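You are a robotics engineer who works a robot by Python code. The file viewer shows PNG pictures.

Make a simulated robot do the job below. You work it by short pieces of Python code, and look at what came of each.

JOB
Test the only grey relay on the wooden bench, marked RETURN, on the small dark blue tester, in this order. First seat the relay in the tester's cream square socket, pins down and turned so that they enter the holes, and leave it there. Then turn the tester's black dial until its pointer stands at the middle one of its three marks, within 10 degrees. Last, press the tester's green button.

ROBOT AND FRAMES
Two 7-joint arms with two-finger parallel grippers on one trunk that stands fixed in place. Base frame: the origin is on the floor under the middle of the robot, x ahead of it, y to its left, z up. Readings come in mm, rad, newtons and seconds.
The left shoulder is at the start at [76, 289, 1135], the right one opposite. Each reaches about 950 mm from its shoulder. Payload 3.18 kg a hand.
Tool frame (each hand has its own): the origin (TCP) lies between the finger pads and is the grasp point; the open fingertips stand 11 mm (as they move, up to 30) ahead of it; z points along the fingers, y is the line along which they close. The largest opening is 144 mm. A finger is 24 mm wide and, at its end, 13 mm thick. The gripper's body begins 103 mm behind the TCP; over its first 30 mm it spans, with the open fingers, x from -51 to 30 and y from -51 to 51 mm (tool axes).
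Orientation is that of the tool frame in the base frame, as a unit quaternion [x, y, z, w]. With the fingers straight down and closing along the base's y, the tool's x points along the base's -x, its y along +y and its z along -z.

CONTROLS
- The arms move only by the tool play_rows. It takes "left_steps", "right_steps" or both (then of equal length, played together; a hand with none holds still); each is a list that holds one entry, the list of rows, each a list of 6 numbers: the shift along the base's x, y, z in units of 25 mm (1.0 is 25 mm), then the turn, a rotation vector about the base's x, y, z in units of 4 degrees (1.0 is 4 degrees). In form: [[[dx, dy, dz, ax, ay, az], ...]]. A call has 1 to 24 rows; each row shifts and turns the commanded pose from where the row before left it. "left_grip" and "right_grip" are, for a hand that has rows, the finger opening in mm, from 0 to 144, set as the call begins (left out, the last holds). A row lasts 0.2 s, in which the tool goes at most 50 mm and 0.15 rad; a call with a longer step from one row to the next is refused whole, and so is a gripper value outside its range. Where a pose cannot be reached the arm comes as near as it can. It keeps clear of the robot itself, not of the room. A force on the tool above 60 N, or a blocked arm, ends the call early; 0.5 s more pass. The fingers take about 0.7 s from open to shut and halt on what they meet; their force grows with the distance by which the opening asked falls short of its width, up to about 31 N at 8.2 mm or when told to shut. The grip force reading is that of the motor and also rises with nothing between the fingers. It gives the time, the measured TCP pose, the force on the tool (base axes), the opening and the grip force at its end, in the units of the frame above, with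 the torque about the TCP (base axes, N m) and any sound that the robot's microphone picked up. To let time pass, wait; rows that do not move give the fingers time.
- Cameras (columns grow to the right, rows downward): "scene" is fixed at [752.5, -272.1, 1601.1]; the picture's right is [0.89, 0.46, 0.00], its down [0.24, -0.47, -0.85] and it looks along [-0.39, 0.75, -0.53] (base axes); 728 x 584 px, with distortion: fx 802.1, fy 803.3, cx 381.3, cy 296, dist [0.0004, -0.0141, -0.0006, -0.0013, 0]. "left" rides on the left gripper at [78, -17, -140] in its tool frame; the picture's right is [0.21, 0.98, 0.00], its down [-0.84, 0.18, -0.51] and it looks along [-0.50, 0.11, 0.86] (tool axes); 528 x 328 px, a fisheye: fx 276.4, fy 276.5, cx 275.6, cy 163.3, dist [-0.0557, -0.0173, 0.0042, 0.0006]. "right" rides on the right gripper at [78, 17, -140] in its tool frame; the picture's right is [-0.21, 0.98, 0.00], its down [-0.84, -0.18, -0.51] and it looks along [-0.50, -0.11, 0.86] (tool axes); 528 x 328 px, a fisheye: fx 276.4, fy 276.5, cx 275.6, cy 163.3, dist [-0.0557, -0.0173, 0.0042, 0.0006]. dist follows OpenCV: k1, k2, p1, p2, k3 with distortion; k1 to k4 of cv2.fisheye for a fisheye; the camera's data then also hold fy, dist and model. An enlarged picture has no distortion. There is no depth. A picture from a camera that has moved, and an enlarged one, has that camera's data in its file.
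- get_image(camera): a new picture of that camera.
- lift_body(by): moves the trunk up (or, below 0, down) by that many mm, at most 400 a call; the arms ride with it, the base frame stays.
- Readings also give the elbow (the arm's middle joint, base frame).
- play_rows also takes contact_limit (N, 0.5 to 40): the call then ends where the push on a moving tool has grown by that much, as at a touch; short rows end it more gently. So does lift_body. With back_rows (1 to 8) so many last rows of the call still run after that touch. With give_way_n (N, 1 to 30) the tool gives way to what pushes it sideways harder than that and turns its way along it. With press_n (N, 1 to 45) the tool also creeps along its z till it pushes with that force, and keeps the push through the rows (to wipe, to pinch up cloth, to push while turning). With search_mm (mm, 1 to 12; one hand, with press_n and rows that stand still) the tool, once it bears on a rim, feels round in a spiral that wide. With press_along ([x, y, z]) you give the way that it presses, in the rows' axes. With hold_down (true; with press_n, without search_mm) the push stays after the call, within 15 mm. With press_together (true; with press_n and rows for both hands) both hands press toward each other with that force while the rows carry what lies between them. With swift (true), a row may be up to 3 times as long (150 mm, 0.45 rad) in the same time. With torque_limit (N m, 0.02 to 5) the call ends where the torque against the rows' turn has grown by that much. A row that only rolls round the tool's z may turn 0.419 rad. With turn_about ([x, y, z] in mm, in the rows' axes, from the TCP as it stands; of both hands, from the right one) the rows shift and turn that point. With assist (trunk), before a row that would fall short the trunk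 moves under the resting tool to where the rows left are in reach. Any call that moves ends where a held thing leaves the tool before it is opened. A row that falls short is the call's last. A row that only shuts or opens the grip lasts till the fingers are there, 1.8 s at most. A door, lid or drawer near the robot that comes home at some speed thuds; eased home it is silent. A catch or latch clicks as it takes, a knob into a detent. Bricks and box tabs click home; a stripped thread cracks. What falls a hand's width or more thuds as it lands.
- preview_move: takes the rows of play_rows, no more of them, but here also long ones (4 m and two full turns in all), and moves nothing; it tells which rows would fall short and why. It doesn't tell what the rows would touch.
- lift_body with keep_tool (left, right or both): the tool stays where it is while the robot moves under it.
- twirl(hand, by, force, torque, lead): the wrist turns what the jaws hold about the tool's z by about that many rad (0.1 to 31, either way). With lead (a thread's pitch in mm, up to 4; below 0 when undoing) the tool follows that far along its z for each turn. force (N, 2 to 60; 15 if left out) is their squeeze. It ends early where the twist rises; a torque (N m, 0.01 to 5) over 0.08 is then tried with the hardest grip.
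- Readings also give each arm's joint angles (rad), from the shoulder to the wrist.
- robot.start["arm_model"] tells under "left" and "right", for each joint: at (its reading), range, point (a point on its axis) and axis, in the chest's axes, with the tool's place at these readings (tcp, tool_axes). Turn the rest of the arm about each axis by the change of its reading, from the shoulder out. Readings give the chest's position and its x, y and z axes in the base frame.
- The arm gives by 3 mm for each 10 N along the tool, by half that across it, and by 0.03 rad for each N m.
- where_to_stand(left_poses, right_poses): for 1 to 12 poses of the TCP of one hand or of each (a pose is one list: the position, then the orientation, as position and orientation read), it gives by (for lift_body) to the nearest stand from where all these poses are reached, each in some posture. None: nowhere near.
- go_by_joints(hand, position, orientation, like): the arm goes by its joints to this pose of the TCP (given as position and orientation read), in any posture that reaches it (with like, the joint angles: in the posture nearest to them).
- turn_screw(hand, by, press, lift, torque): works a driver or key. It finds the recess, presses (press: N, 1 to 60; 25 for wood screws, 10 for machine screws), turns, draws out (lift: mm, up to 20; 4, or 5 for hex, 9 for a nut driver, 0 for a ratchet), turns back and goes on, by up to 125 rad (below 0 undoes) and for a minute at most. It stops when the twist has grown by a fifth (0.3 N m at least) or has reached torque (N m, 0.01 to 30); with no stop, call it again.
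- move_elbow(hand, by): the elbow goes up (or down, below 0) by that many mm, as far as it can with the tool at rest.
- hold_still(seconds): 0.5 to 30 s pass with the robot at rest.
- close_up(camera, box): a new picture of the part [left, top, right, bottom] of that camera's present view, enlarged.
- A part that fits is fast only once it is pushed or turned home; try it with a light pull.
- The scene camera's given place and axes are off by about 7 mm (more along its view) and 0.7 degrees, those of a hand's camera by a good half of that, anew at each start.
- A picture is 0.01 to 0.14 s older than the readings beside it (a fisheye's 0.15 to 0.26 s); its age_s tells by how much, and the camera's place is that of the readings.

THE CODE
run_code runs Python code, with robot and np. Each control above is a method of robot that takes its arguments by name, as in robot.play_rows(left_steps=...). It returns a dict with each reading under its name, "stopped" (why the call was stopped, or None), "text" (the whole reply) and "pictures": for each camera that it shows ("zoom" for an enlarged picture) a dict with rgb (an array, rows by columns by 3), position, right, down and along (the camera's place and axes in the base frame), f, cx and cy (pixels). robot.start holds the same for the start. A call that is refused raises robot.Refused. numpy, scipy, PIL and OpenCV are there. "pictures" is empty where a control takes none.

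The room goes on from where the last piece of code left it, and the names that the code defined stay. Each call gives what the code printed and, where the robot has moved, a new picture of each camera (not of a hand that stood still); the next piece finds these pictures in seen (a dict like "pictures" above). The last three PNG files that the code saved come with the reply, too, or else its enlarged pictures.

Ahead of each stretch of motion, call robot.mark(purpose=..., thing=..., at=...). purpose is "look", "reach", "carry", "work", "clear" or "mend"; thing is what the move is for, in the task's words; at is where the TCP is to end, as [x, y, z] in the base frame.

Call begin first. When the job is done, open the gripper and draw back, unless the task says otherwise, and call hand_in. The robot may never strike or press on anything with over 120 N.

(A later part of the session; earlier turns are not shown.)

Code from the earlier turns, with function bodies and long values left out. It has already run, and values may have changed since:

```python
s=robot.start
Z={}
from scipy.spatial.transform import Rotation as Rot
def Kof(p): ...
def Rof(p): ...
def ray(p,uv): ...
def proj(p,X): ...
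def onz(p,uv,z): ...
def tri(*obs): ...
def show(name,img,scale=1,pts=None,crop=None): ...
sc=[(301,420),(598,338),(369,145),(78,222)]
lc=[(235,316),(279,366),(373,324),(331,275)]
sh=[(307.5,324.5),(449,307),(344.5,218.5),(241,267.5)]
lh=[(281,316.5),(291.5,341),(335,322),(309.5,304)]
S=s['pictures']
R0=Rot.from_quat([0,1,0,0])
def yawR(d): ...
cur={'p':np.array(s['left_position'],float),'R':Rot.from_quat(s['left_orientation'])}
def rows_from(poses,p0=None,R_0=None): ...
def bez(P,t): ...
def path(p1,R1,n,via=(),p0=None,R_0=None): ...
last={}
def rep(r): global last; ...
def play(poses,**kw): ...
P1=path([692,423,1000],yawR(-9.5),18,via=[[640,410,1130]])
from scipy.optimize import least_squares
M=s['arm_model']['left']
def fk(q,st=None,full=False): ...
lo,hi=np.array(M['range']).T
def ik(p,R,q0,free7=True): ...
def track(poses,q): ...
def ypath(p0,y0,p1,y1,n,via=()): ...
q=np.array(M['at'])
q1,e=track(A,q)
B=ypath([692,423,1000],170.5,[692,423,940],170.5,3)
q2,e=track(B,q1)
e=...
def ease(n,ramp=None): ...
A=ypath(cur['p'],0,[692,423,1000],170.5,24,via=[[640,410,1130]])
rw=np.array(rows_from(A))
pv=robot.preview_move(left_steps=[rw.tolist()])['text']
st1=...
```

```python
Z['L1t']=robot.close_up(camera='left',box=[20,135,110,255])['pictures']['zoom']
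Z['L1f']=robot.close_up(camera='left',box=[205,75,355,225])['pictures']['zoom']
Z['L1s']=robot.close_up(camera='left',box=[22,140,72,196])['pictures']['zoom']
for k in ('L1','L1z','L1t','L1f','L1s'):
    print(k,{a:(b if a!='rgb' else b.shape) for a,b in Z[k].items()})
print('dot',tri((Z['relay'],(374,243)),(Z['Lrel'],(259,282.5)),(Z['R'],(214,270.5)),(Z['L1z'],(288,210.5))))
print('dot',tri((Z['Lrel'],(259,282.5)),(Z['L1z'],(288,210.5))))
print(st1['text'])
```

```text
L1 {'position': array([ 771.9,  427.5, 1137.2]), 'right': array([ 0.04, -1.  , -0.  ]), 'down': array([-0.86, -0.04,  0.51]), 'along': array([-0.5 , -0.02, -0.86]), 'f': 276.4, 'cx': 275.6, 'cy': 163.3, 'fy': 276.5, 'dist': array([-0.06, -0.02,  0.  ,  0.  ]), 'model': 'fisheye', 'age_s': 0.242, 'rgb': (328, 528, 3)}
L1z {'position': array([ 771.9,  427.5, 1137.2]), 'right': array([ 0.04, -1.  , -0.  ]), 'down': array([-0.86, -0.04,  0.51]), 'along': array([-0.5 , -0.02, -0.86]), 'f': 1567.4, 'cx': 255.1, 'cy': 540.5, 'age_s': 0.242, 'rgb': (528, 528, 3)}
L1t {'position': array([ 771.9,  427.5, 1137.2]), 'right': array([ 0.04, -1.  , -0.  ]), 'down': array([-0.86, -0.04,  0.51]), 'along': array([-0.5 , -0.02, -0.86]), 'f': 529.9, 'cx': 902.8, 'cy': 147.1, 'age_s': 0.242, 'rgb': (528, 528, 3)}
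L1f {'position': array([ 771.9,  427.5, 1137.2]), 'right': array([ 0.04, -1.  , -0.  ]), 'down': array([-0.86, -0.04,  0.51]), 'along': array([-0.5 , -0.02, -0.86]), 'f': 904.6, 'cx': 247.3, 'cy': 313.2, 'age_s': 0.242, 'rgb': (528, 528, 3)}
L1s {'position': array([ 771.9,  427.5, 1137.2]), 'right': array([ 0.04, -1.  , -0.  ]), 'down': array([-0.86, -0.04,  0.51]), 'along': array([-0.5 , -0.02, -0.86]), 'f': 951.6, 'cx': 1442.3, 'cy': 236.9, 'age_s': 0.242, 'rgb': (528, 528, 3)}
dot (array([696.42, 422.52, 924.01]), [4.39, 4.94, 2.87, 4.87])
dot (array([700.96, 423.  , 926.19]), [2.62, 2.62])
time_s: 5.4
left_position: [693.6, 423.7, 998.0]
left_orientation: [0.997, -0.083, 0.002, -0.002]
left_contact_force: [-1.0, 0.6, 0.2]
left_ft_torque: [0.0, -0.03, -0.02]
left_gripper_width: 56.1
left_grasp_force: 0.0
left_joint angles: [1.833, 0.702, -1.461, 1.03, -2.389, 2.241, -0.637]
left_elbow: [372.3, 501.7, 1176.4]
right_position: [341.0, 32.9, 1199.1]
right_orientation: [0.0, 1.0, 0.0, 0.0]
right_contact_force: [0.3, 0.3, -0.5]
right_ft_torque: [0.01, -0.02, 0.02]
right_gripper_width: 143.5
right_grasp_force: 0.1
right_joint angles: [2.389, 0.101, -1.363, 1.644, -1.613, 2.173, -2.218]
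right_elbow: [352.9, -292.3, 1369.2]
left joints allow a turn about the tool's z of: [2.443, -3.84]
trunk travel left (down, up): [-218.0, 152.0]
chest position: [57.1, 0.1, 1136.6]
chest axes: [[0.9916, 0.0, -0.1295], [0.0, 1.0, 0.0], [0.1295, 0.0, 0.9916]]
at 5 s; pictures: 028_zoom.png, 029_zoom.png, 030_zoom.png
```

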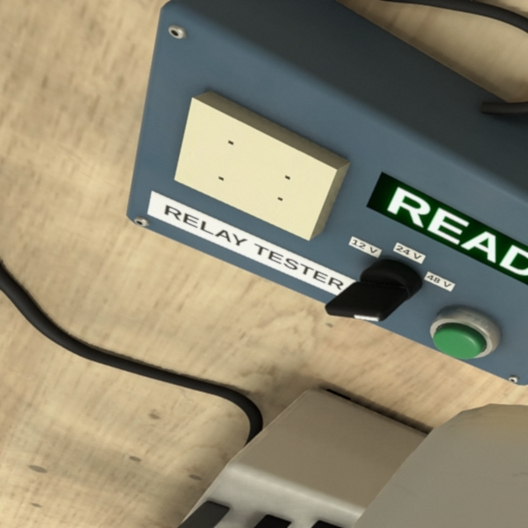

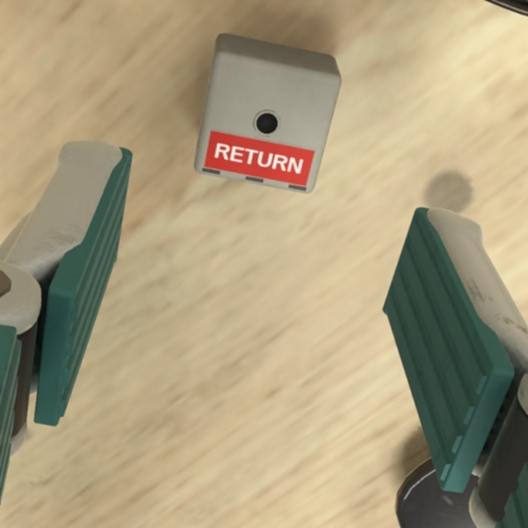

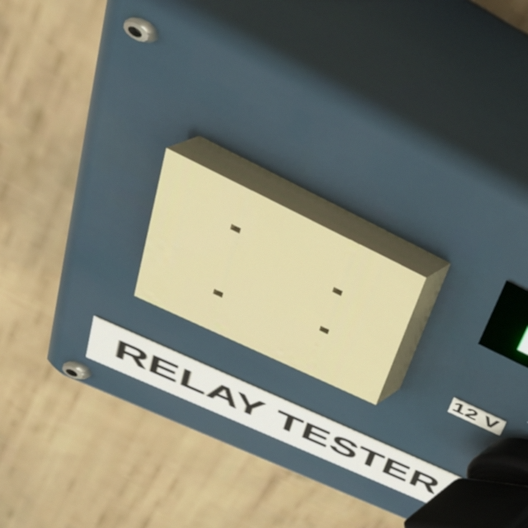

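```python
np.set_printoptions(precision=2,suppress=True,linewidth=160)
# nominal hand camera mount in the tool frame
Rt1=Rot.from_quat(st1['left_orientation']).as_matrix();Rt0=Rot.from_quat(s['left_orientation']).as_matrix()
print(Rt1.T@(Z['L1']['position']-st1['left_position']),Rt0.T@(S['left']['position']-s['left_position']))
Rm=Rot.from_matrix([Rt1.T@Rof(Z['L1']),Rt0.T@Rof(S['left'])]).mean().as_matrix()
tm=(Rt1.T@(Z['L1']['position']-st1['left_position'])+Rt0.T@(S['left']['position']-s['left_position']))/2
def toolpose(p):
    Rt=Rot.from_matrix(Rof(p)).as_matrix()@Rm.T; return np.array(p['position'])-Rt@tm,Rt
OBS=[] # (view, picture key, point name, uv, sigma px)
def add(view,key,names,uvs,sig=1.0):
    for n,u in zip(names,uvs):
        if u is not None: OBS.append((view,key,n,np.array(u,float),sig))
cn=['c0','c1','c2','c3'];hn=['h0','h1','h2','h3'];ln=['lTL','lTR','lBR','lBL']
add('S','sock',cn,sc,1.5);add('L0','Ltes',cn,lc);add('L1','L1s',cn,[(426,277),(166,148),(134,295),(377,404)])
add('S','sock',hn,sh,1.5);add('L0','Ltes',hn,lh);add('L1','L1s',hn,[(337,291),(235.5,229),(218,293),(324,330)])
add('L1','L1z',ln,[(191,223.5),(370,257.5),(357,319.5),(180,286.5)]);add('S','relay2',ln,[(381,92),(263,267),(160,218),(282,45)],1.5)
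add('L1','L1z',['dot'],[(288,210.5)]);add('S','relay2',['dot'],[(370,201)],1.5);add('L0','Lrel',['dot'],[(259,282.5)])
add('S','relay',['knot'],[(90,518)],3);add('L0','Lrel',['knot'],[(126,154)],1.5);add('L1','L1f',['knot'],[(449,190)],3)
add('S','tester',['s0','s1','s2','s3'],[(249,362),(613,259),(426,105),(82,194)],1.5);add('L0','Ltes',['s0','s1'],[(88,211),(248,386)]);add('L1','L1t',['s1','s2','s3'],[(175,33),(139,223),(512,380)])
add('S','dial',['ptr'],[(469,211)],2);add('L0','Ltes',['ptr'],[(317,259)]);add('L1','L1t',['ptr'],[(366,318)],1.5)
# points that ride on the tool: (view, key, left view whose tool pose holds, name, uv, sigma)
TOB=[('L1','L1f','L1',('pad',1,-28.05),(131,150),2),('L1','L1f','L1',('pad',-1,-28.05),(118,256),4),('L1','L1f','L1',('pad',1,28.05),(416,208),2),('L1','L1f','L1',('pad',-1,28.05),(384,310),2),('S','S1z','L1',('pad',1,-28.05),(426,198),2)]
VP={'L0':S['left'],'L1':Z['L1']}
def solve(verbose=True):
    names=sorted({o[2] for o in OBS});views=list(VP)
    tn=sorted({o[3] for o in TOB if isinstance(o[3],str)})
    X0=[tri(*[(Z[o[1]],o[3]) for o in OBS if o[2]==n])[0] for n in names]
    def unpack(x):
        G={'sc':x[:6],'m':x[6:12],'tip':x[12],'pw':x[13]};k=14
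        G['tool']={}
        for v in views:
            t,R=toolpose(VP[v]);G['tool'][v]=(t+x[k:k+3],Rot.from_rotvec(np.radians(x[k+3:k+6])).as_matrix()@R);G['d'+v]=x[k:k+6];k+=6
        G['X']={n:x[k+3*i:k+3*i+3] for i,n in enumerate(names)};k+=3*len(names)
        G['T']={n:x[k+3*i:k+3*i+3] for i,n in enumerate(tn)}
        G['cam']={'S':(S['scene']['position']+x[:3],Rot.from_rotvec(np.radians(x[3:6])).as_matrix()@Rof(S['scene']))}
        G['Rm']=Rot.from_rotvec(np.radians(x[9:12])).as_matrix()@Rm;G['tm']=tm+x[6:9]
        for v in views:
            t,R=G['tool'][v];G['cam'][v]=(t+R@G['tm'],R@G['Rm'])
        return G
    def pr(G,v,k,X):
        t,R=G['cam'][v];c=(X-t)@R;p=Z[k];return c[:2]/c[2]*p['f']+[p['cx'],p['cy']]
    def res(x):
        G=unpack(x);r=[]
        for v,k,n,u,sg in OBS: r+=list((pr(G,v,k,G['X'][n])-u)/sg)
        for v,k,tv,n,u,sg in TOB:
            t,R=G['tool'][tv];P=G['T'][n] if isinstance(n,str) else np.array([n[1]*G['pw'],n[2],G['tip']])
            r+=list((pr(G,v,k,t+R@P)-u)/sg)
        r+=list(x[:3]/5)+list(x[3:6]/.45)+list(x[6:9]/2.5)+list(x[9:12]/.25)+[(x[12]-27)/4,(x[13]-11.5)/1]
        for v in views: r+=list(G['d'+v][:3]/.4)+list(G['d'+v][3:]/.07)
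        zs=np.array([G['X'][n][2] for n in cn+hn]);r+=list((zs-zs.mean())/.1)
        zs=np.array([G['X'][n][2] for n in ['s0','s1','s2','s3']]);r+=list((zs-zs.mean())/.2)
        zs=np.array([G['X'][n][2] for n in ln]);r+=list((zs-zs.mean())/.1)
        r+=extra(G)
        return np.array(r)
    x0=np.r_[np.zeros(12),27,11.5,np.zeros(6*len(views)),np.ravel(X0),np.tile([0,0,20.],len(tn))]
    o=least_squares(res,x0,loss='soft_l1',f_scale=2);G=unpack(o.x)
    if verbose:
        print('cost',o.cost,'n',len(o.fun)-len(o.x),'scene',G['sc'],'mount',G['m'],'tip',G['tip'],G['pw'])
        for v in views: print(v,G['d'+v])
        sd=np.sqrt(np.diag(np.linalg.pinv(o.jac.T@o.jac)));k=14+6*len(views)
        for i,n in enumerate(names): print(n,G['X'][n],sd[k+3*i:k+3*i+3])
        for n in tn: print('tool',n,G['T'][n])
        allo=[(o_[1],o_[2]) for o_ in OBS]+[(o_[1],o_[3]) for o_ in TOB]
        print([(allo[i],o.fun[2*i:2*i+2].round(1)) for i in range(len(allo)) if np.abs(o.fun[2*i:2*i+2]).max()>1.5])
    return G
def extra(G): return []
def fix(key,view):
    p=dict(Z[key]);t,R=G['cam'][view];p.update(position=t,right=R[:,0],down=R[:,1],along=R[:,2]);return p
G=solve()
X=G['X']
d=X['lTR']-X['lTL']+X['lBR']-X['lBL'];print('relay right dir',np.degrees(np.arctan2(d[1],d[0])),np.linalg.norm(d)/2)
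d=X['c1']-X['c0']+X['c2']-X['c3'];print('sock ex',np.degrees(np.arctan2(d[1],d[0])),np.linalg.norm(d)/2)
```

```text
[  77.1   -17.29 -138.85] [  79.33  -16.62 -138.67]
cost 16.76663086852811 n 69 scene [ 8.33 -1.83  0.37  0.3  -0.77  0.84] mount [-3.36 -2.43  0.7  -0.05  0.19  0.  ] tip 25.38003497509795 11.740926389644434
L0 [-0.04  0.1  -0.07  0.    0.02  0.02]
L1 [-0.   -0.09  0.07 -0.02  0.   -0.03]
c0 [646.   650.44 959.24] [0.78 0.8  2.22]
c1 [675.89 688.01 959.26] [0.87 0.87 2.22]
c2 [638.53 717.96 959.25] [0.91 0.91 2.22]
c3 [608.65 680.16 959.28] [0.82 0.85 2.22]
dot [699.54 423.04 925.61] [0.5  0.47 2.25]
h0 [641.52 672.   959.26] [0.82 0.83 2.22]
h1 [656.97 685.14 959.27] [0.85 0.85 2.22]
h2 [639.88 698.86 959.26] [0.87 0.88 2.22]
h3 [630.49 680.75 959.26] [0.83 0.85 2.22]
knot [673.42 370.21 901.42] [0.61 0.63 2.35]
lBL [687.83 437.85 925.52] [0.5  0.47 2.25]
lBR [683.82 412.25 925.49] [0.49 0.45 2.25]
lTL [697.09 436.49 925.51] [0.5  0.47 2.25]
lTR [693.22 411.08 925.46] [0.49 0.46 2.25]
ptr [582.44 651.61 977.87] [0.78 0.9  2.21]
s0 [598.06 558.51 954.67] [0.71 0.76 2.24]
s1 [698.96 684.93 954.66] [0.91 0.95 2.24]
s2 [611.25 755.29 954.66] [1.09 1.23 2.25]
s3 [510.88 628.1  954.64] [0.93 1.04 2.25]
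[(('Ltes', 'c2'), array([0.4, 1.6])), (('Ltes', 'c3'), array([-1., -2.]))]
relay right dir -98.76493185619404 25.80533798509724
sock ex 51.58409393468125 48.09553193269958
at 5 s; pictures: none, as the robot has not moved
```

```python
tm=np.array([78,-17,-140.])
a12=np.radians(12);tl=np.arccos(0.8623)
rr=np.array([np.sin(a12),np.cos(a12),0]);al=np.array([-np.sin(tl)*np.cos(a12),np.sin(tl)*np.sin(a12),np.cos(tl)])
Rm2=np.stack([rr,np.cross(al,rr),al],1);print(np.degrees(Rot.from_matrix(Rm2@Rm.T).as_rotvec()))
Rm=Rm2
G=solve();X=G['X']
t,R=G['tool']['L1'];print('tool',t,(Rot.from_matrix(R)*R0.inv()).as_euler('zyx',degrees=True))
def box(c,yaw,w,h):
    Rz=Rot.from_euler('z',yaw,degrees=True)
    return np.array([c+Rz.apply([i*w/2,j*w/2,-k*h]) for k in (0,1) for i,j in ((1,1),(1,-1),(-1,-1),(-1,1))])
Bx=box(X['dot']-[0,0,.3],-8.8,30,20)
show('a.png',Z['L1z']['rgb'],2,proj(fix('L1z','L1'),Bx),crop=(120,20,460,380))
show('b.png',Z['relay2']['rgb'],1,proj(fix('relay2','S'),Bx))
pads=np.array([t+R@[i*G['pw'],j*(28.05+k*13),G['tip']] for i in (1,-1) for j in (1,-1) for k in (0,1)])
show('c.png',Z['S1z']['rgb'],2,proj(fix('S1z','S'),pads),crop=(150,80,520,420))
```

```text
[ 0.01  0.08 -0.02]
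cost 16.80409650245515 n 69 scene [ 8.2  -1.89  0.17  0.3  -0.77  0.83] mount [-3.37 -2.38  0.97 -0.05  0.2   0.01] tip 24.518569344196866 11.732943522245359
L0 [-0.04  0.09 -0.08  0.    0.02  0.02]
L1 [-0.   -0.08  0.07 -0.02  0.   -0.03]
c0 [646.03 650.4  958.97] [0.78 0.8  2.25]
c1 [675.92 687.97 958.98] [0.87 0.87 2.25]
c2 [638.58 717.92 958.98] [0.91 0.91 2.26]
c3 [608.69 680.13 959.  ] [0.82 0.85 2.26]
dot [699.53 423.   925.33] [0.5  0.47 2.29]
h0 [641.55 671.96 958.99] [0.82 0.83 2.25]
h1 [657.  685.1 959. ] [0.85 0.85 2.25]
h2 [639.92 698.82 958.99] [0.87 0.88 2.25]
h3 [630.53 680.71 958.98] [0.83 0.85 2.25]
knot [673.4  370.17 901.14] [0.61 0.63 2.38]
lBL [687.81 437.81 925.24] [0.5  0.47 2.28]
lBR [683.81 412.21 925.21] [0.49 0.45 2.28]
lTL [697.08 436.45 925.23] [0.5  0.47 2.28]
lTR [693.21 411.04 925.19] [0.49 0.46 2.28]
ptr [582.47 651.58 977.6 ] [0.78 0.9  2.25]
s0 [598.07 558.48 954.4 ] [0.71 0.76 2.27]
s1 [698.99 684.89 954.39] [0.91 0.95 2.28]
s2 [611.3  755.25 954.39] [1.09 1.23 2.29]
s3 [510.9  628.09 954.37] [0.93 1.04 2.29]
[(('Ltes', 'c2'), array([0.4, 1.6])), (('Ltes', 'c3'), array([-1., -2.]))]
tool [692.36 423.98 997.15] [170.43  -0.08   0.15]
at 5 s; pictures: a.png, b.png, c.png
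```

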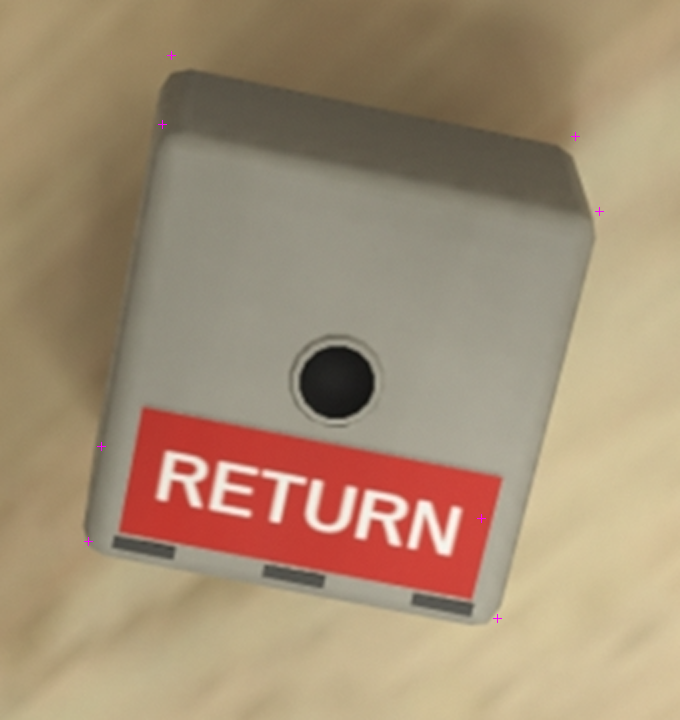

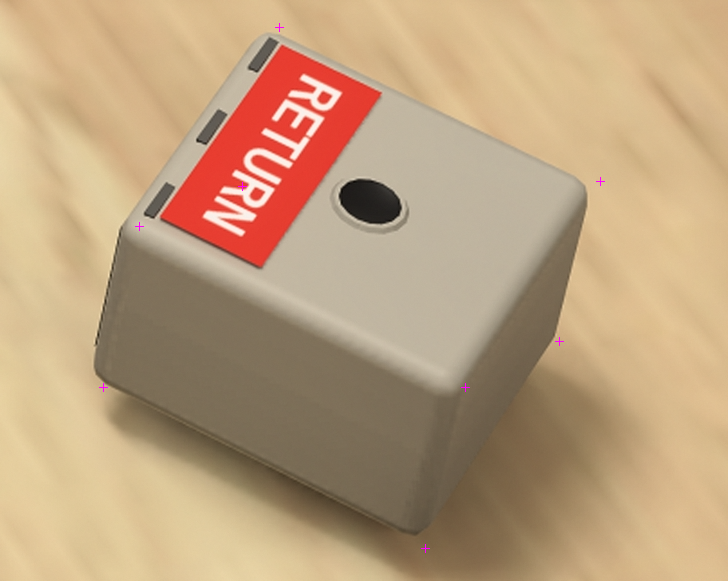

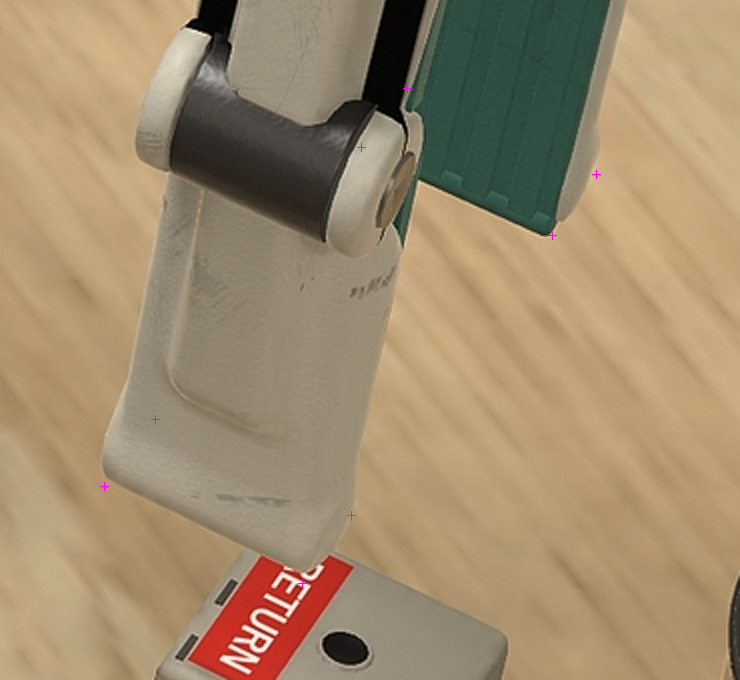

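```python
robot.mark(purpose='reach',thing='grey relay',at=[700,423,938])
tgt=cur['p']+[6.8,-1.0,-60.5]
r=play(path(tgt,yawR(171.2),6,via=[tgt+[0,0,35]]))
st2=r
Z['L2']=robot.get_image(camera='left')['pictures']['left']
Z['L2f']=robot.close_up(camera='left',box=[215,85,345,215])['pictures']['zoom']
Z['S2z']=robot.close_up(camera='scene',box=[560,460,680,556])['pictures']['zoom']
t,R=toolpose(Z['L2']);print(t,(Rot.from_matrix(R)*R0.inv()).as_euler('zyx',degrees=True),R.T@(X['dot']-t))
```

```text
t 7.2 stopped None pos [698.8, 421.6, 938.5] rot [170.94  -0.02   0.23] F [1.0, -0.3, 0.2] T [-0.01, -0.01, 0.0] w 56.1 g 0.1
 q [1.689, 0.7, -1.375, 1.038, -2.421, 2.149, -0.572] elbow [376.4, 500.3, 1142.3]
[699.14 422.57 938.15] [170.99  -0.1    0.18] [ 0.3  -0.44 12.82]
at 7 s; pictures: scene, left, 033_zoom.png, 034_zoom.png
```

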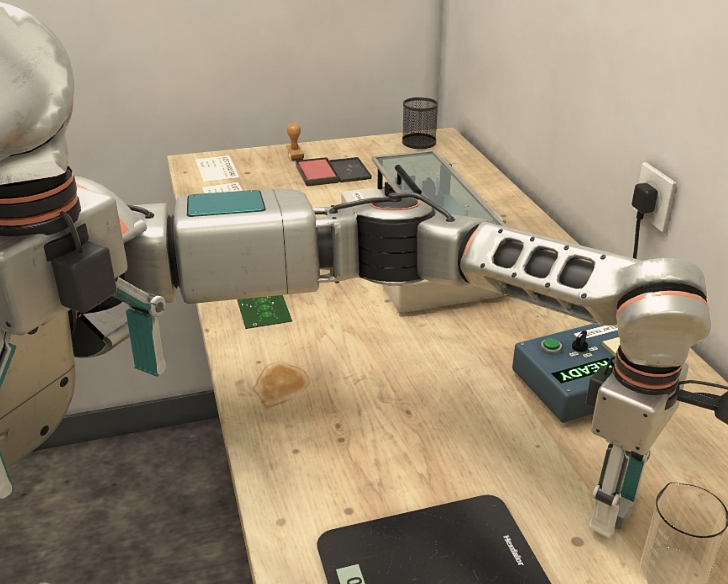

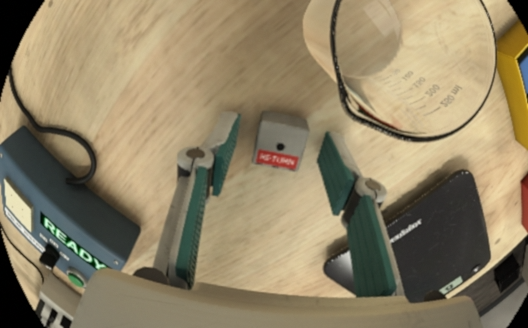

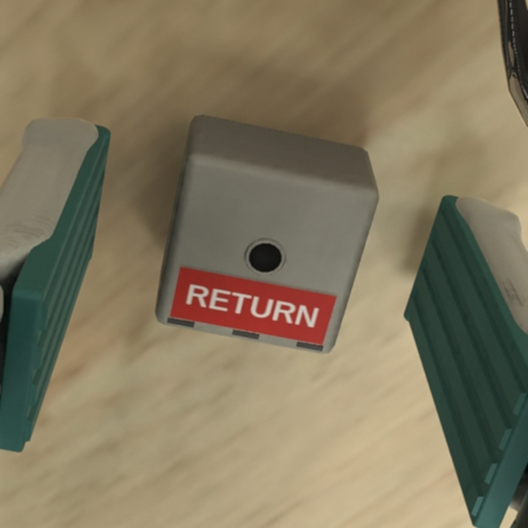

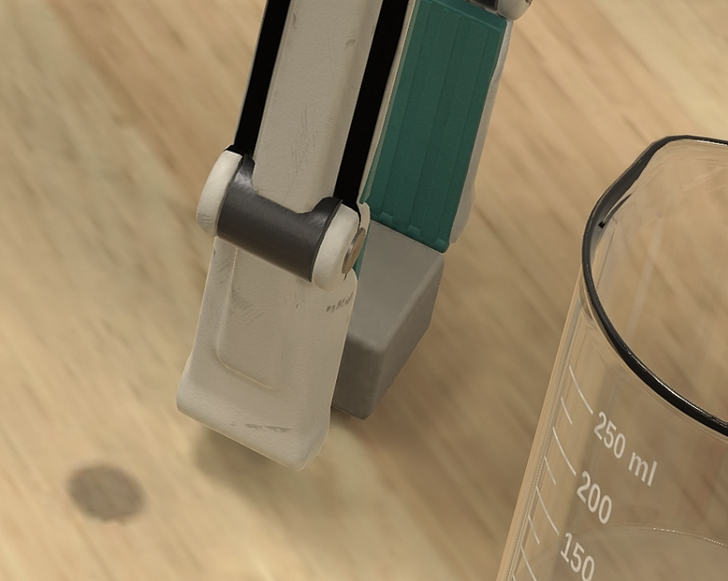

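```python
robot.mark(purpose='reach',thing='grey relay',at=[699,422,938])
r=play([(cur['p'],cur['R'])],left_grip=20)
Z['L3']=robot.get_image(camera='left')['pictures']['left']
Z['L3f']=robot.close_up(camera='left',box=[236,100,324,188])['pictures']['zoom']
pl=np.array([668,455,1050.])
dc=G['cam']['S'][0]-pl;dc[2]=0;dc/=np.linalg.norm(dc)
ax=np.cross([0,0,-1],dc)
Rl=Rot.from_rotvec(ax*np.radians(35))*yawR(171.2)
print(Rl.apply([0,0,1]))
ts=ease(9);rv=(Rl*cur['R'].inv()).as_rotvec()
PL=[(bez([cur['p'],cur['p']+[0,0,80],pl],t),Rot.from_rotvec(rv*np.clip((t-.15)/.85,0,1))*cur['R']) for t in ts]
rw=np.array(rows_from(PL));print(np.linalg.norm(rw[:,:3],axis=1).max()*25,np.radians(np.linalg.norm(rw[:,3:],axis=1).max()*4))
print(robot.preview_move(left_steps=[rw.tolist()])['text'])
```

```text
t 8.0 stopped None pos [698.9, 421.7, 938.0] rot [170.94  -0.02   0.23] F [0.6, 0.1, 0.0] T [-0.02, -0.01, 0.01] w 31.2 g 30.1
 q [1.688, 0.7, -1.375, 1.04, -2.421, 2.147, -0.572] elbow [376.4, 500.3, 1142.3]
[ 0.07 -0.57 -0.82]
21.75278895131601 0.11977749768588541
every row is in reach
at 8 s; pictures: scene, left, 038_zoom.png
```

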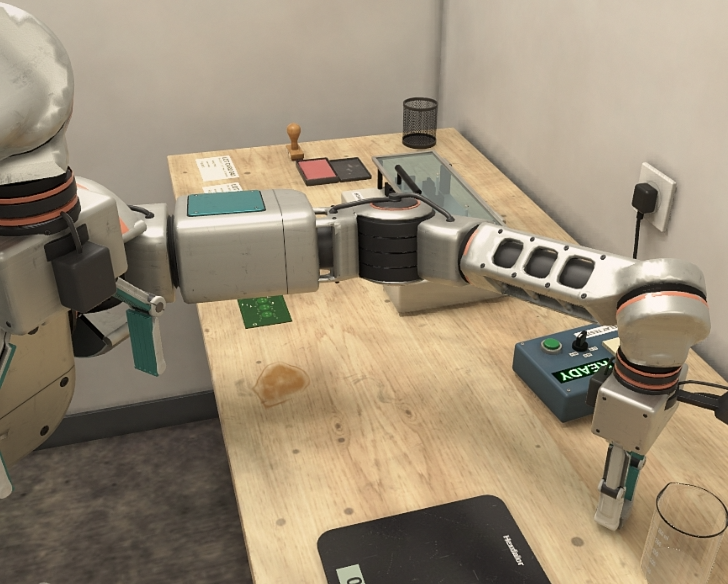

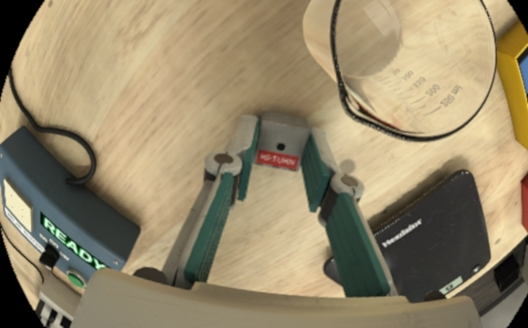

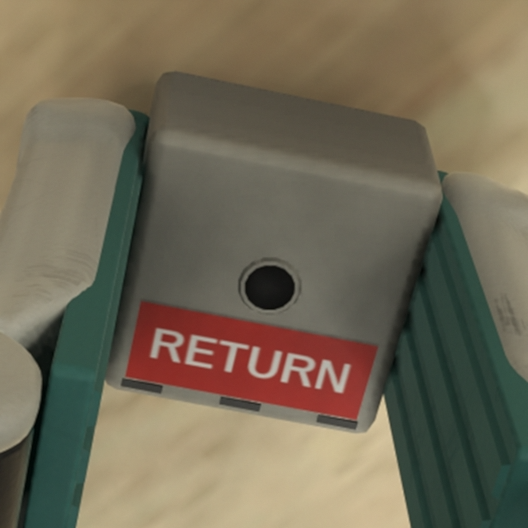

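```python
robot.mark(purpose='look',thing="grey relay's pins",at=[668,455,1050])
r=play(PL)
Z['L4']=robot.get_image(camera='left')['pictures']['left']
Z['L4f']=robot.close_up(camera='left',box=[236,100,324,188])['pictures']['zoom']
t,R=toolpose(Z['L4'])
Z['scene']=S['scene']
u=proj(fix('scene','S'),t+R@[0,0,28])[0];print(u)
Z['S4z']=robot.close_up(camera='scene',box=[int(u[0]-35),int(u[1]-28),int(u[0]+35),int(u[1]+28)])['pictures']['zoom']
```

```text
t 10.4 stopped None pos [669.8, 455.6, 1049.8] rot [169.83  -4.04 -34.83] F [0.5, 0.7, -0.3] T [-0.02, -0.01, -0.01] w 31.2 g 30.6
 q [1.724, 0.867, -1.166, 0.848, -2.037, 2.265, -0.855] elbow [331.6, 547.4, 1153.6]
[610.58 419.23]
at 10 s; pictures: scene, left, 043_zoom.png, 044_zoom.png
```

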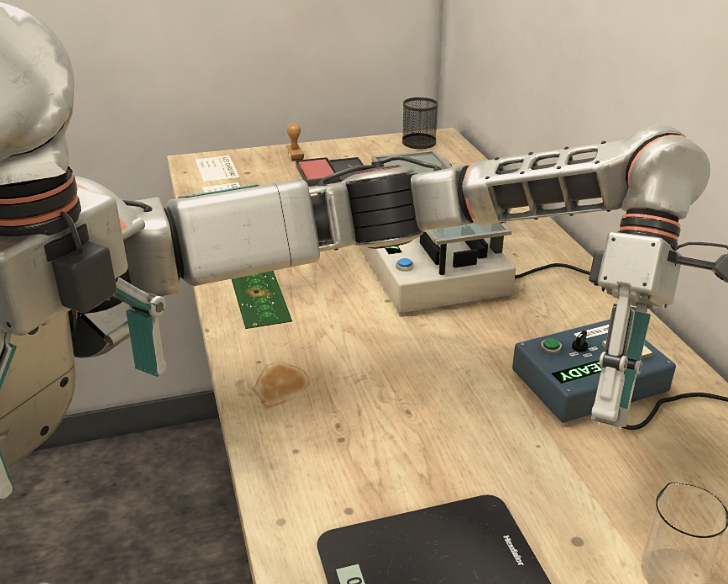

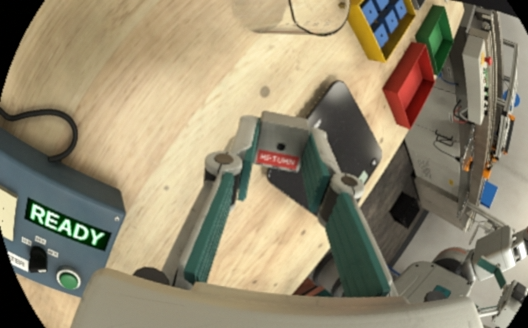

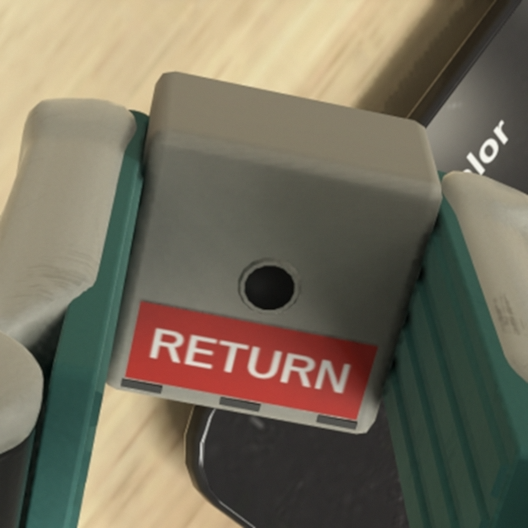

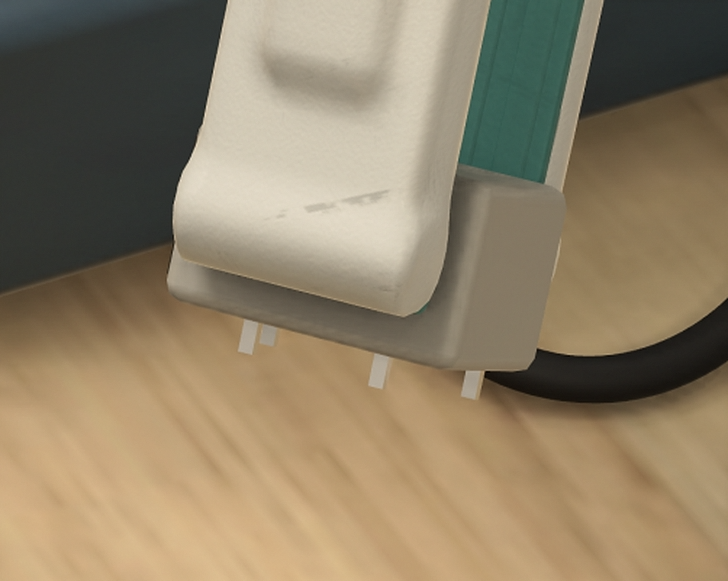

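```python
tips=np.array([(245.5,352),(267.5,345),(376,387),(470,398)])
pat=np.array([(-10,-7),(10,-11),(10,11),(-10,7)],float)
t,R=toolpose(Z['L4']);P=fix('S4z','S')
for a_ in (0,90,180,270):
    pts=np.array([Rot.from_euler('z',a_,degrees=True).apply([x,y,0])+[0,0,36.5] for x,y in pat])
    uv=proj(P,t+pts@R.T);o=np.argsort(uv[:,0]);e=uv[o]-tips
    print(a_,'wide side toward tool',Rot.from_euler('z',a_,degrees=True).apply([1,0,0]),'offset',e.mean(0),'rms',np.sqrt(((e-e.mean(0))**2).mean()).round(1),pts[o][:,:2].tolist())
Z['L4t']=robot.close_up(camera='left',box=[5,205,105,305])['pictures']['zoom']
for zt in (1010,1020,1035):
    ps=path([642,684,zt],yawR(141.6),12,via=[[650,640,1065]])
    print(zt,robot.preview_move(left_steps=[rows_from(ps)])['text'],track(ps,np.array(last['left_joint angles'])))
```

```text
0 wide side toward tool [1. 0. 0.] offset [13.01  1.22] rms 12.2 [[-10.0, 7.0], [-10.0, -7.0], [10.0, 11.0], [10.0, -11.0]]
90 wide side toward tool [0. 1. 0.] offset [12.88  1.2 ] rms 27.1 [[-10.999999999999998, 10.000000000000002], [-7.000000000000002, -9.999999999999998], [11.000000000000002, 9.999999999999998], [6.999999999999998, -10.000000000000002]]
180 wide side toward tool [-1.  0.  0.] offset [13.    1.22] rms 18.9 [[-9.999999999999998, 11.000000000000002], [-10.000000000000002, -10.999999999999998], [10.0, 6.999999999999999], [10.0, -7.000000000000001]]
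270 wide side toward tool [-0. -1.  0.] offset [12.87  1.2 ] rms 0.9 [[-6.999999999999998, 10.000000000000002], [-11.000000000000002, -9.999999999999998], [7.000000000000002, 9.999999999999998], [10.999999999999998, -10.000000000000002]]
1010 left hand would fall short: row 5, 6, 7 (row 5: the arm is stretched; short by 12.0 mm and 0.035 rad; another posture of the arm reaches the last pose; with assist the robot looks for a place from which the rows are in reach) (array([ 1.93,  0.76, -1.68,  0.33, -2.33,  2.18, -1.87]), np.float64(0.0527140776301745))
1020 left hand would fall short: row 5, 6, 7 (row 5: the arm is stretched; short by 15.0 mm and 0.035 rad; another posture of the arm reaches the last pose; with assist the robot looks for a place from which the rows are in reach) (array([ 1.95,  0.7 , -1.7 ,  0.22, -2.34,  2.2 , -1.94]), np.float64(0.09656430034019833))
1035 left hand would fall short: row 5, 6, 7 (row 5: the arm is stretched; short by 17.0 mm and 0.035 rad; the last pose is in reach with the trunk moved by -50.0 mm; with assist the robot looks for a place from which the rows are in reach) (array([ 1.97,  0.68, -1.73,  0.18, -2.34,  2.23, -1.98]), np.float64(2.094545021039092))
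at 10 s; pictures: scene, 046_zoom.png
```

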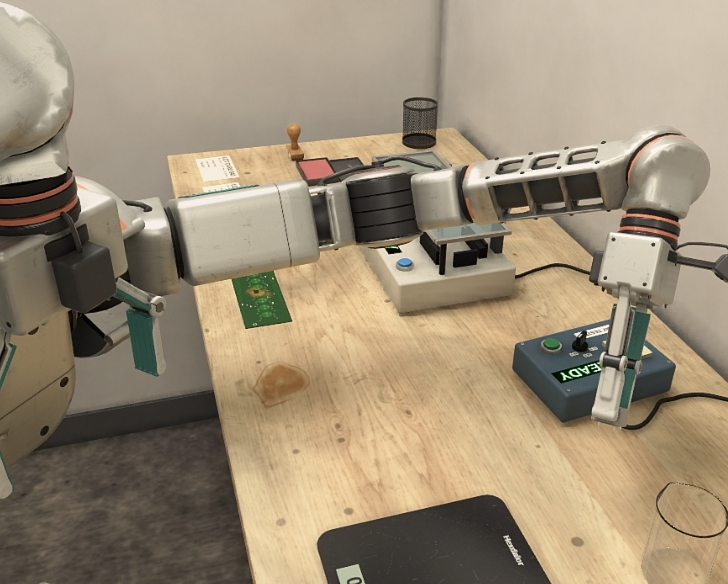

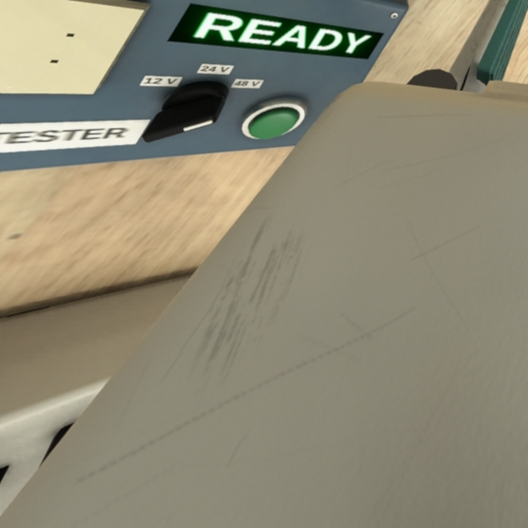

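```python
VP['L2']=Z['L2'];VP['L4']=Z['L4']
add('L2','L2f',ln+['dot'],[(180,266.5),(336.5,295.5),(323,344),(170.5,316.5),(265,257)])
add('L4','L4t',['s0','h0','h3','c3','c0','ptr'],[(394.5,16),(70.5,35),(54.5,61),(94,93),(143,10),(200,125)],1.5)
for n,u in zip(ln+['dot'],[(141.5,300.5),(377.5,345),(357.5,419),(126.5,377),(269,287.5)]): TOB.append(('L4','L4f','L4','t'+n,u,1.0))
def extra(G):
    X=G['X'];T=G['T'];r=[];k=ln+['dot']
    for i in range(5):
        for j in range(i): r.append((np.linalg.norm(X[k[i]]-X[k[j]])-np.linalg.norm(T['t'+k[i]]-T['t'+k[j]]))/.05)
    zs=np.array([T['t'+n][2] for n in k]);r+=list((zs-zs.mean())/.15)
    return r
G=solve();X=G['X'];T=G['T']
d=T['tlTR']-T['tlTL']+T['tlBR']-T['tlBL'];print('relay yaw in tool',np.degrees(np.arctan2(d[1],d[0]))-90)
d=X['c1']-X['c0']+X['c2']-X['c3'];print('sock ex',np.degrees(np.arctan2(d[1],d[0])),np.linalg.norm(d)/2,np.mean([X[n] for n in cn],0),np.mean([X[n] for n in hn],0))
t,R=G['tool']['L4'];P=fix('S4z','S')
pins=np.array([[-7,10],[-11,-10],[7,10],[11,-10.]])
o=least_squares(lambda x:(proj(P,t+(np.c_[pins,np.zeros(4)]+[x[0],0,x[1]])@R.T)-tips).ravel(),[0,36]);print('pins centre x,z',o.x,o.fun)
Bx=np.array([[o.x[0]+i*15,j*15,z] for i in (1,-1) for j in (1,-1) for z in (o.x[1]-4,o.x[1]-24)])
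show('a.png',Z['S4z']['rgb'],2,proj(P,t+Bx@R.T),crop=(140,100,600,440))
show('b.png',Z['L4f']['rgb'],2,proj(fix('L4f','L4'),t+Bx@R.T))
def carry(p1,R1,n,via=(),k=1.35):
    rv=(R1*cur['R'].inv()).as_rotvec();m=int(round(n/k));er=np.r_[ease(m),np.ones(n-m)]
    return [(bez([cur['p'],*via,p1],t),Rot.from_rotvec(rv*e)*cur['R']) for t,e in zip(ease(n,4),er)]
ps=carry([642,684,1016],yawR(141.6),13,via=[[645,600,1040]])
rw=np.array(rows_from(ps));print(np.linalg.norm(rw[:,:3],axis=1).max()*25,np.radians(np.linalg.norm(rw[:,3:],axis=1).max()*4))
print(robot.preview_move(left_steps=[rw.tolist()])['text'])
print('cmd',cur['p'],'cam tool',toolpose(Z['L4'])[0])
```

```text
cost 20.425178936327654 n 101 scene [ 7.31 -2.22 -0.37  0.24 -0.78  0.75] mount [-3.4  -2.5   3.29 -0.1   0.21  0.04] tip 26.834280630757675 11.735147965492255
L0 [-0.05  0.1  -0.05  0.    0.02  0.03]
L1 [ 0.05 -0.11  0.38  0.    0.01 -0.07]
L2 [ 0.12  0.22 -0.15  0.   -0.    0.  ]
L4 [-0.17 -0.2  -0.15 -0.03  0.    0.02]
c0 [646.29 650.63 956.75] [0.69 0.68 1.39]
c1 [676.24 688.14 956.77] [0.77 0.75 1.39]
c2 [638.91 718.14 956.76] [0.81 0.79 1.39]
c3 [608.94 680.4  956.79] [0.73 0.73 1.39]
dot [699.53 423.03 923.14] [0.42 0.36 1.44]
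h0 [641.83 672.19 956.78] [0.72 0.71 1.39]
h1 [657.31 685.3  956.79] [0.75 0.74 1.39]
h2 [640.22 699.04 956.78] [0.77 0.76 1.39]
h3 [630.81 680.97 956.77] [0.74 0.72 1.39]
knot [673.31 370.18 898.95] [0.57 0.56 1.55]
lBL [687.82 437.83 923.11] [0.42 0.36 1.45]
lBR [683.79 412.24 923.08] [0.42 0.35 1.44]
lTL [697.14 436.45 923.11] [0.42 0.36 1.45]
lTR [693.2  410.97 923.08] [0.42 0.35 1.44]
ptr [582.66 651.74 975.5 ] [0.7  0.77 1.4 ]
s0 [598.08 558.36 952.33] [0.64 0.67 1.41]
s1 [699.31 684.96 952.26] [0.8  0.84 1.41]
s2 [611.73 755.32 952.28] [0.99 1.13 1.43]
s3 [511.06 628.35 952.26] [0.87 0.98 1.43]
tool tdot [ 0.39  0.07 14.41]
tool tlBL [-13.44 -12.77  14.41]
tool tlBR [-13.5   13.14  14.43]
tool tlTL [ -4.   -12.83  14.47]
tool tlTR [-4.01 12.95 14.43]
[(('Ltes', 'c2'), array([0.4, 1.6])), (('Ltes', 'c3'), array([-0.9, -2.1]))]
relay yaw in tool 0.07825098586789636
sock ex 51.473293892941555 48.10222392298223 [642.59 684.33 956.77] [642.54 684.38 956.78]
pins centre x,z [-1.15 37.99] [ 0.93  0.88 -0.23 -1.64  0.59  1.08 -1.3  -0.36]
28.88498707427008 0.11353880656987454
every row is in reach
cmd [ 668.  455. 1050.] cam tool [ 669.68  454.92 1048.98]
at 10 s; pictures: scene, a.png, b.png
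```

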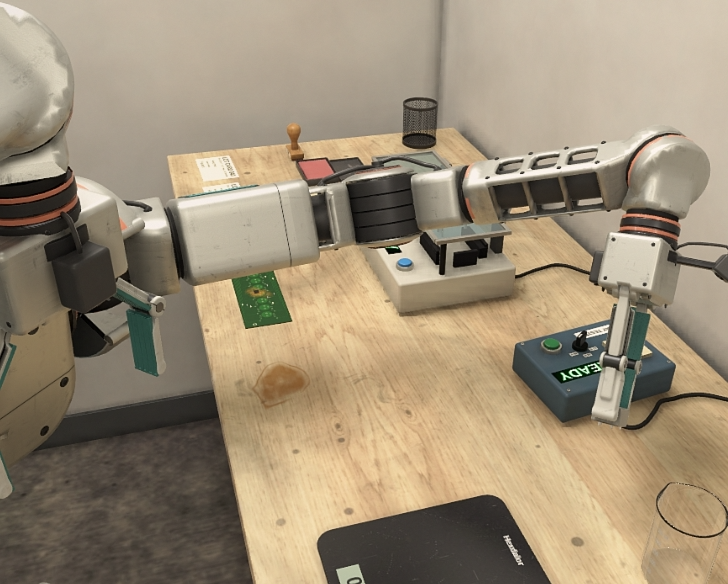

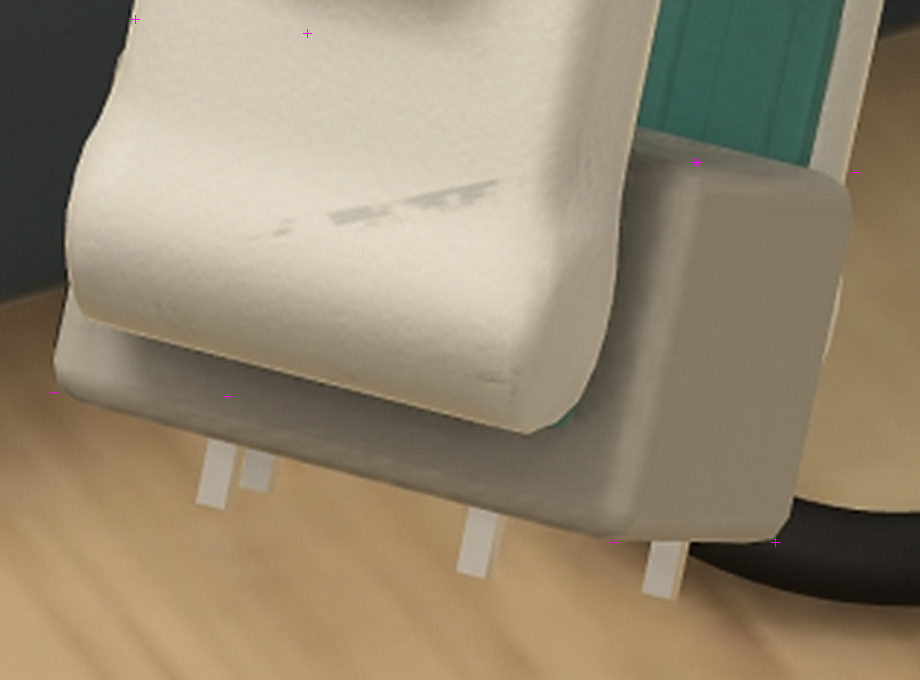

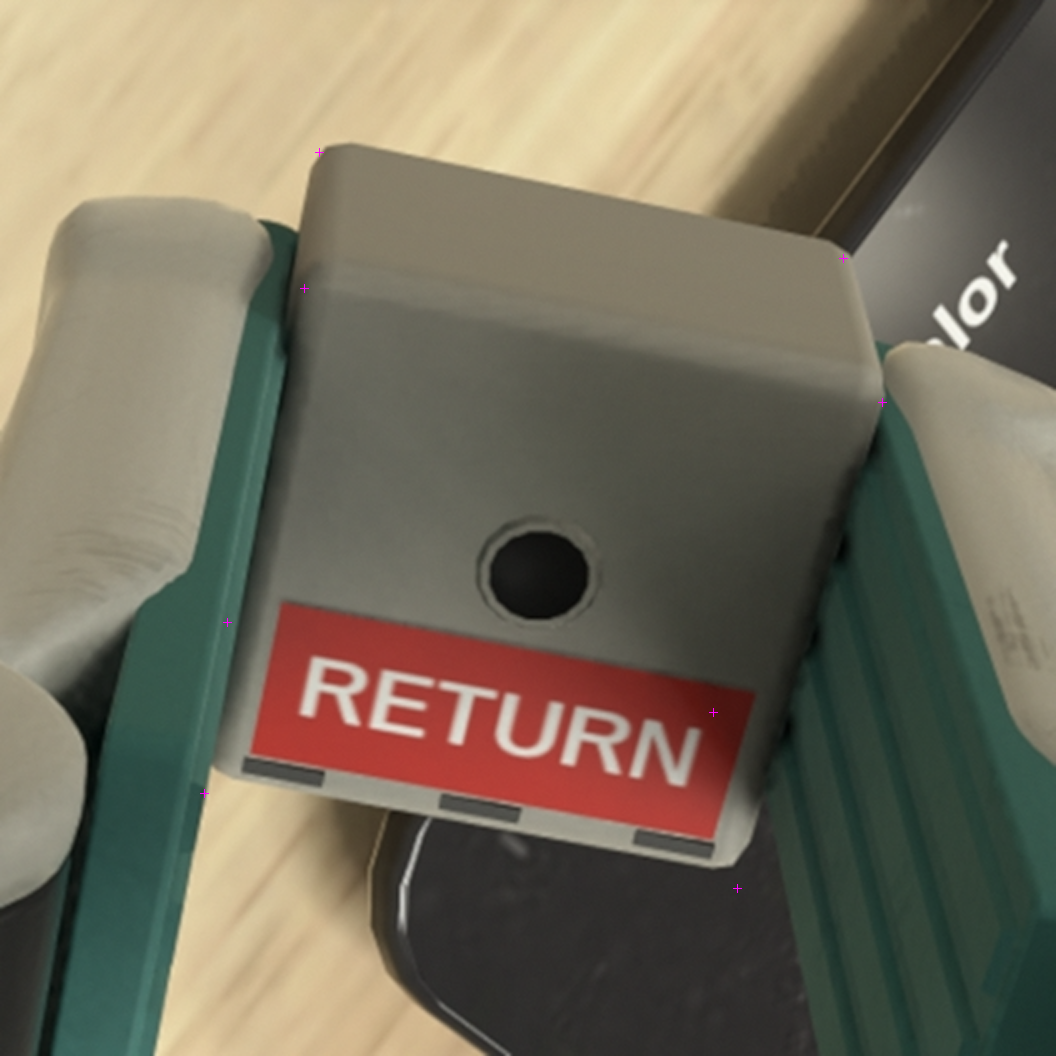

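```python
robot.mark(purpose='carry',thing="grey relay to the tester's cream socket",at=[642,684,991])
ps=carry([642,684.2,1014],yawR(141.6),13,via=[[645,600,1040]])
r=play(ps)
Z['L5']=robot.get_image(camera='left')['pictures']['left']
Z['L5f']=robot.close_up(camera='left',box=[230,78,340,188])['pictures']['zoom']
t,R=toolpose(Z['L5']);print(t,(Rot.from_matrix(R)*R0.inv()).as_euler('zyx',degrees=True))
Z['S5z']=robot.close_up(camera='scene',box=[590,305,670,369])['pictures']['zoom']
Z['L5d']=robot.close_up(camera='left',box=[335,95,455,215])['pictures']['zoom']
```

```text
t 13.4 stopped None pos [641.6, 684.3, 1013.9] rot [141.46  -0.22  -0.08] F [-1.1, -0.1, 0.3] T [0.0, 0.02, 0.01] w 31.2 g 30.6
 q [1.943, 0.742, -1.693, 0.298, -2.327, 2.185, -1.895] elbow [356.9, 511.9, 1201.0]
[ 641.83  684.84 1013.32] [141.41  -0.04   0.12]
at 13 s; pictures: scene, left, 055_zoom.png, 056_zoom.png, 057_zoom.png
```

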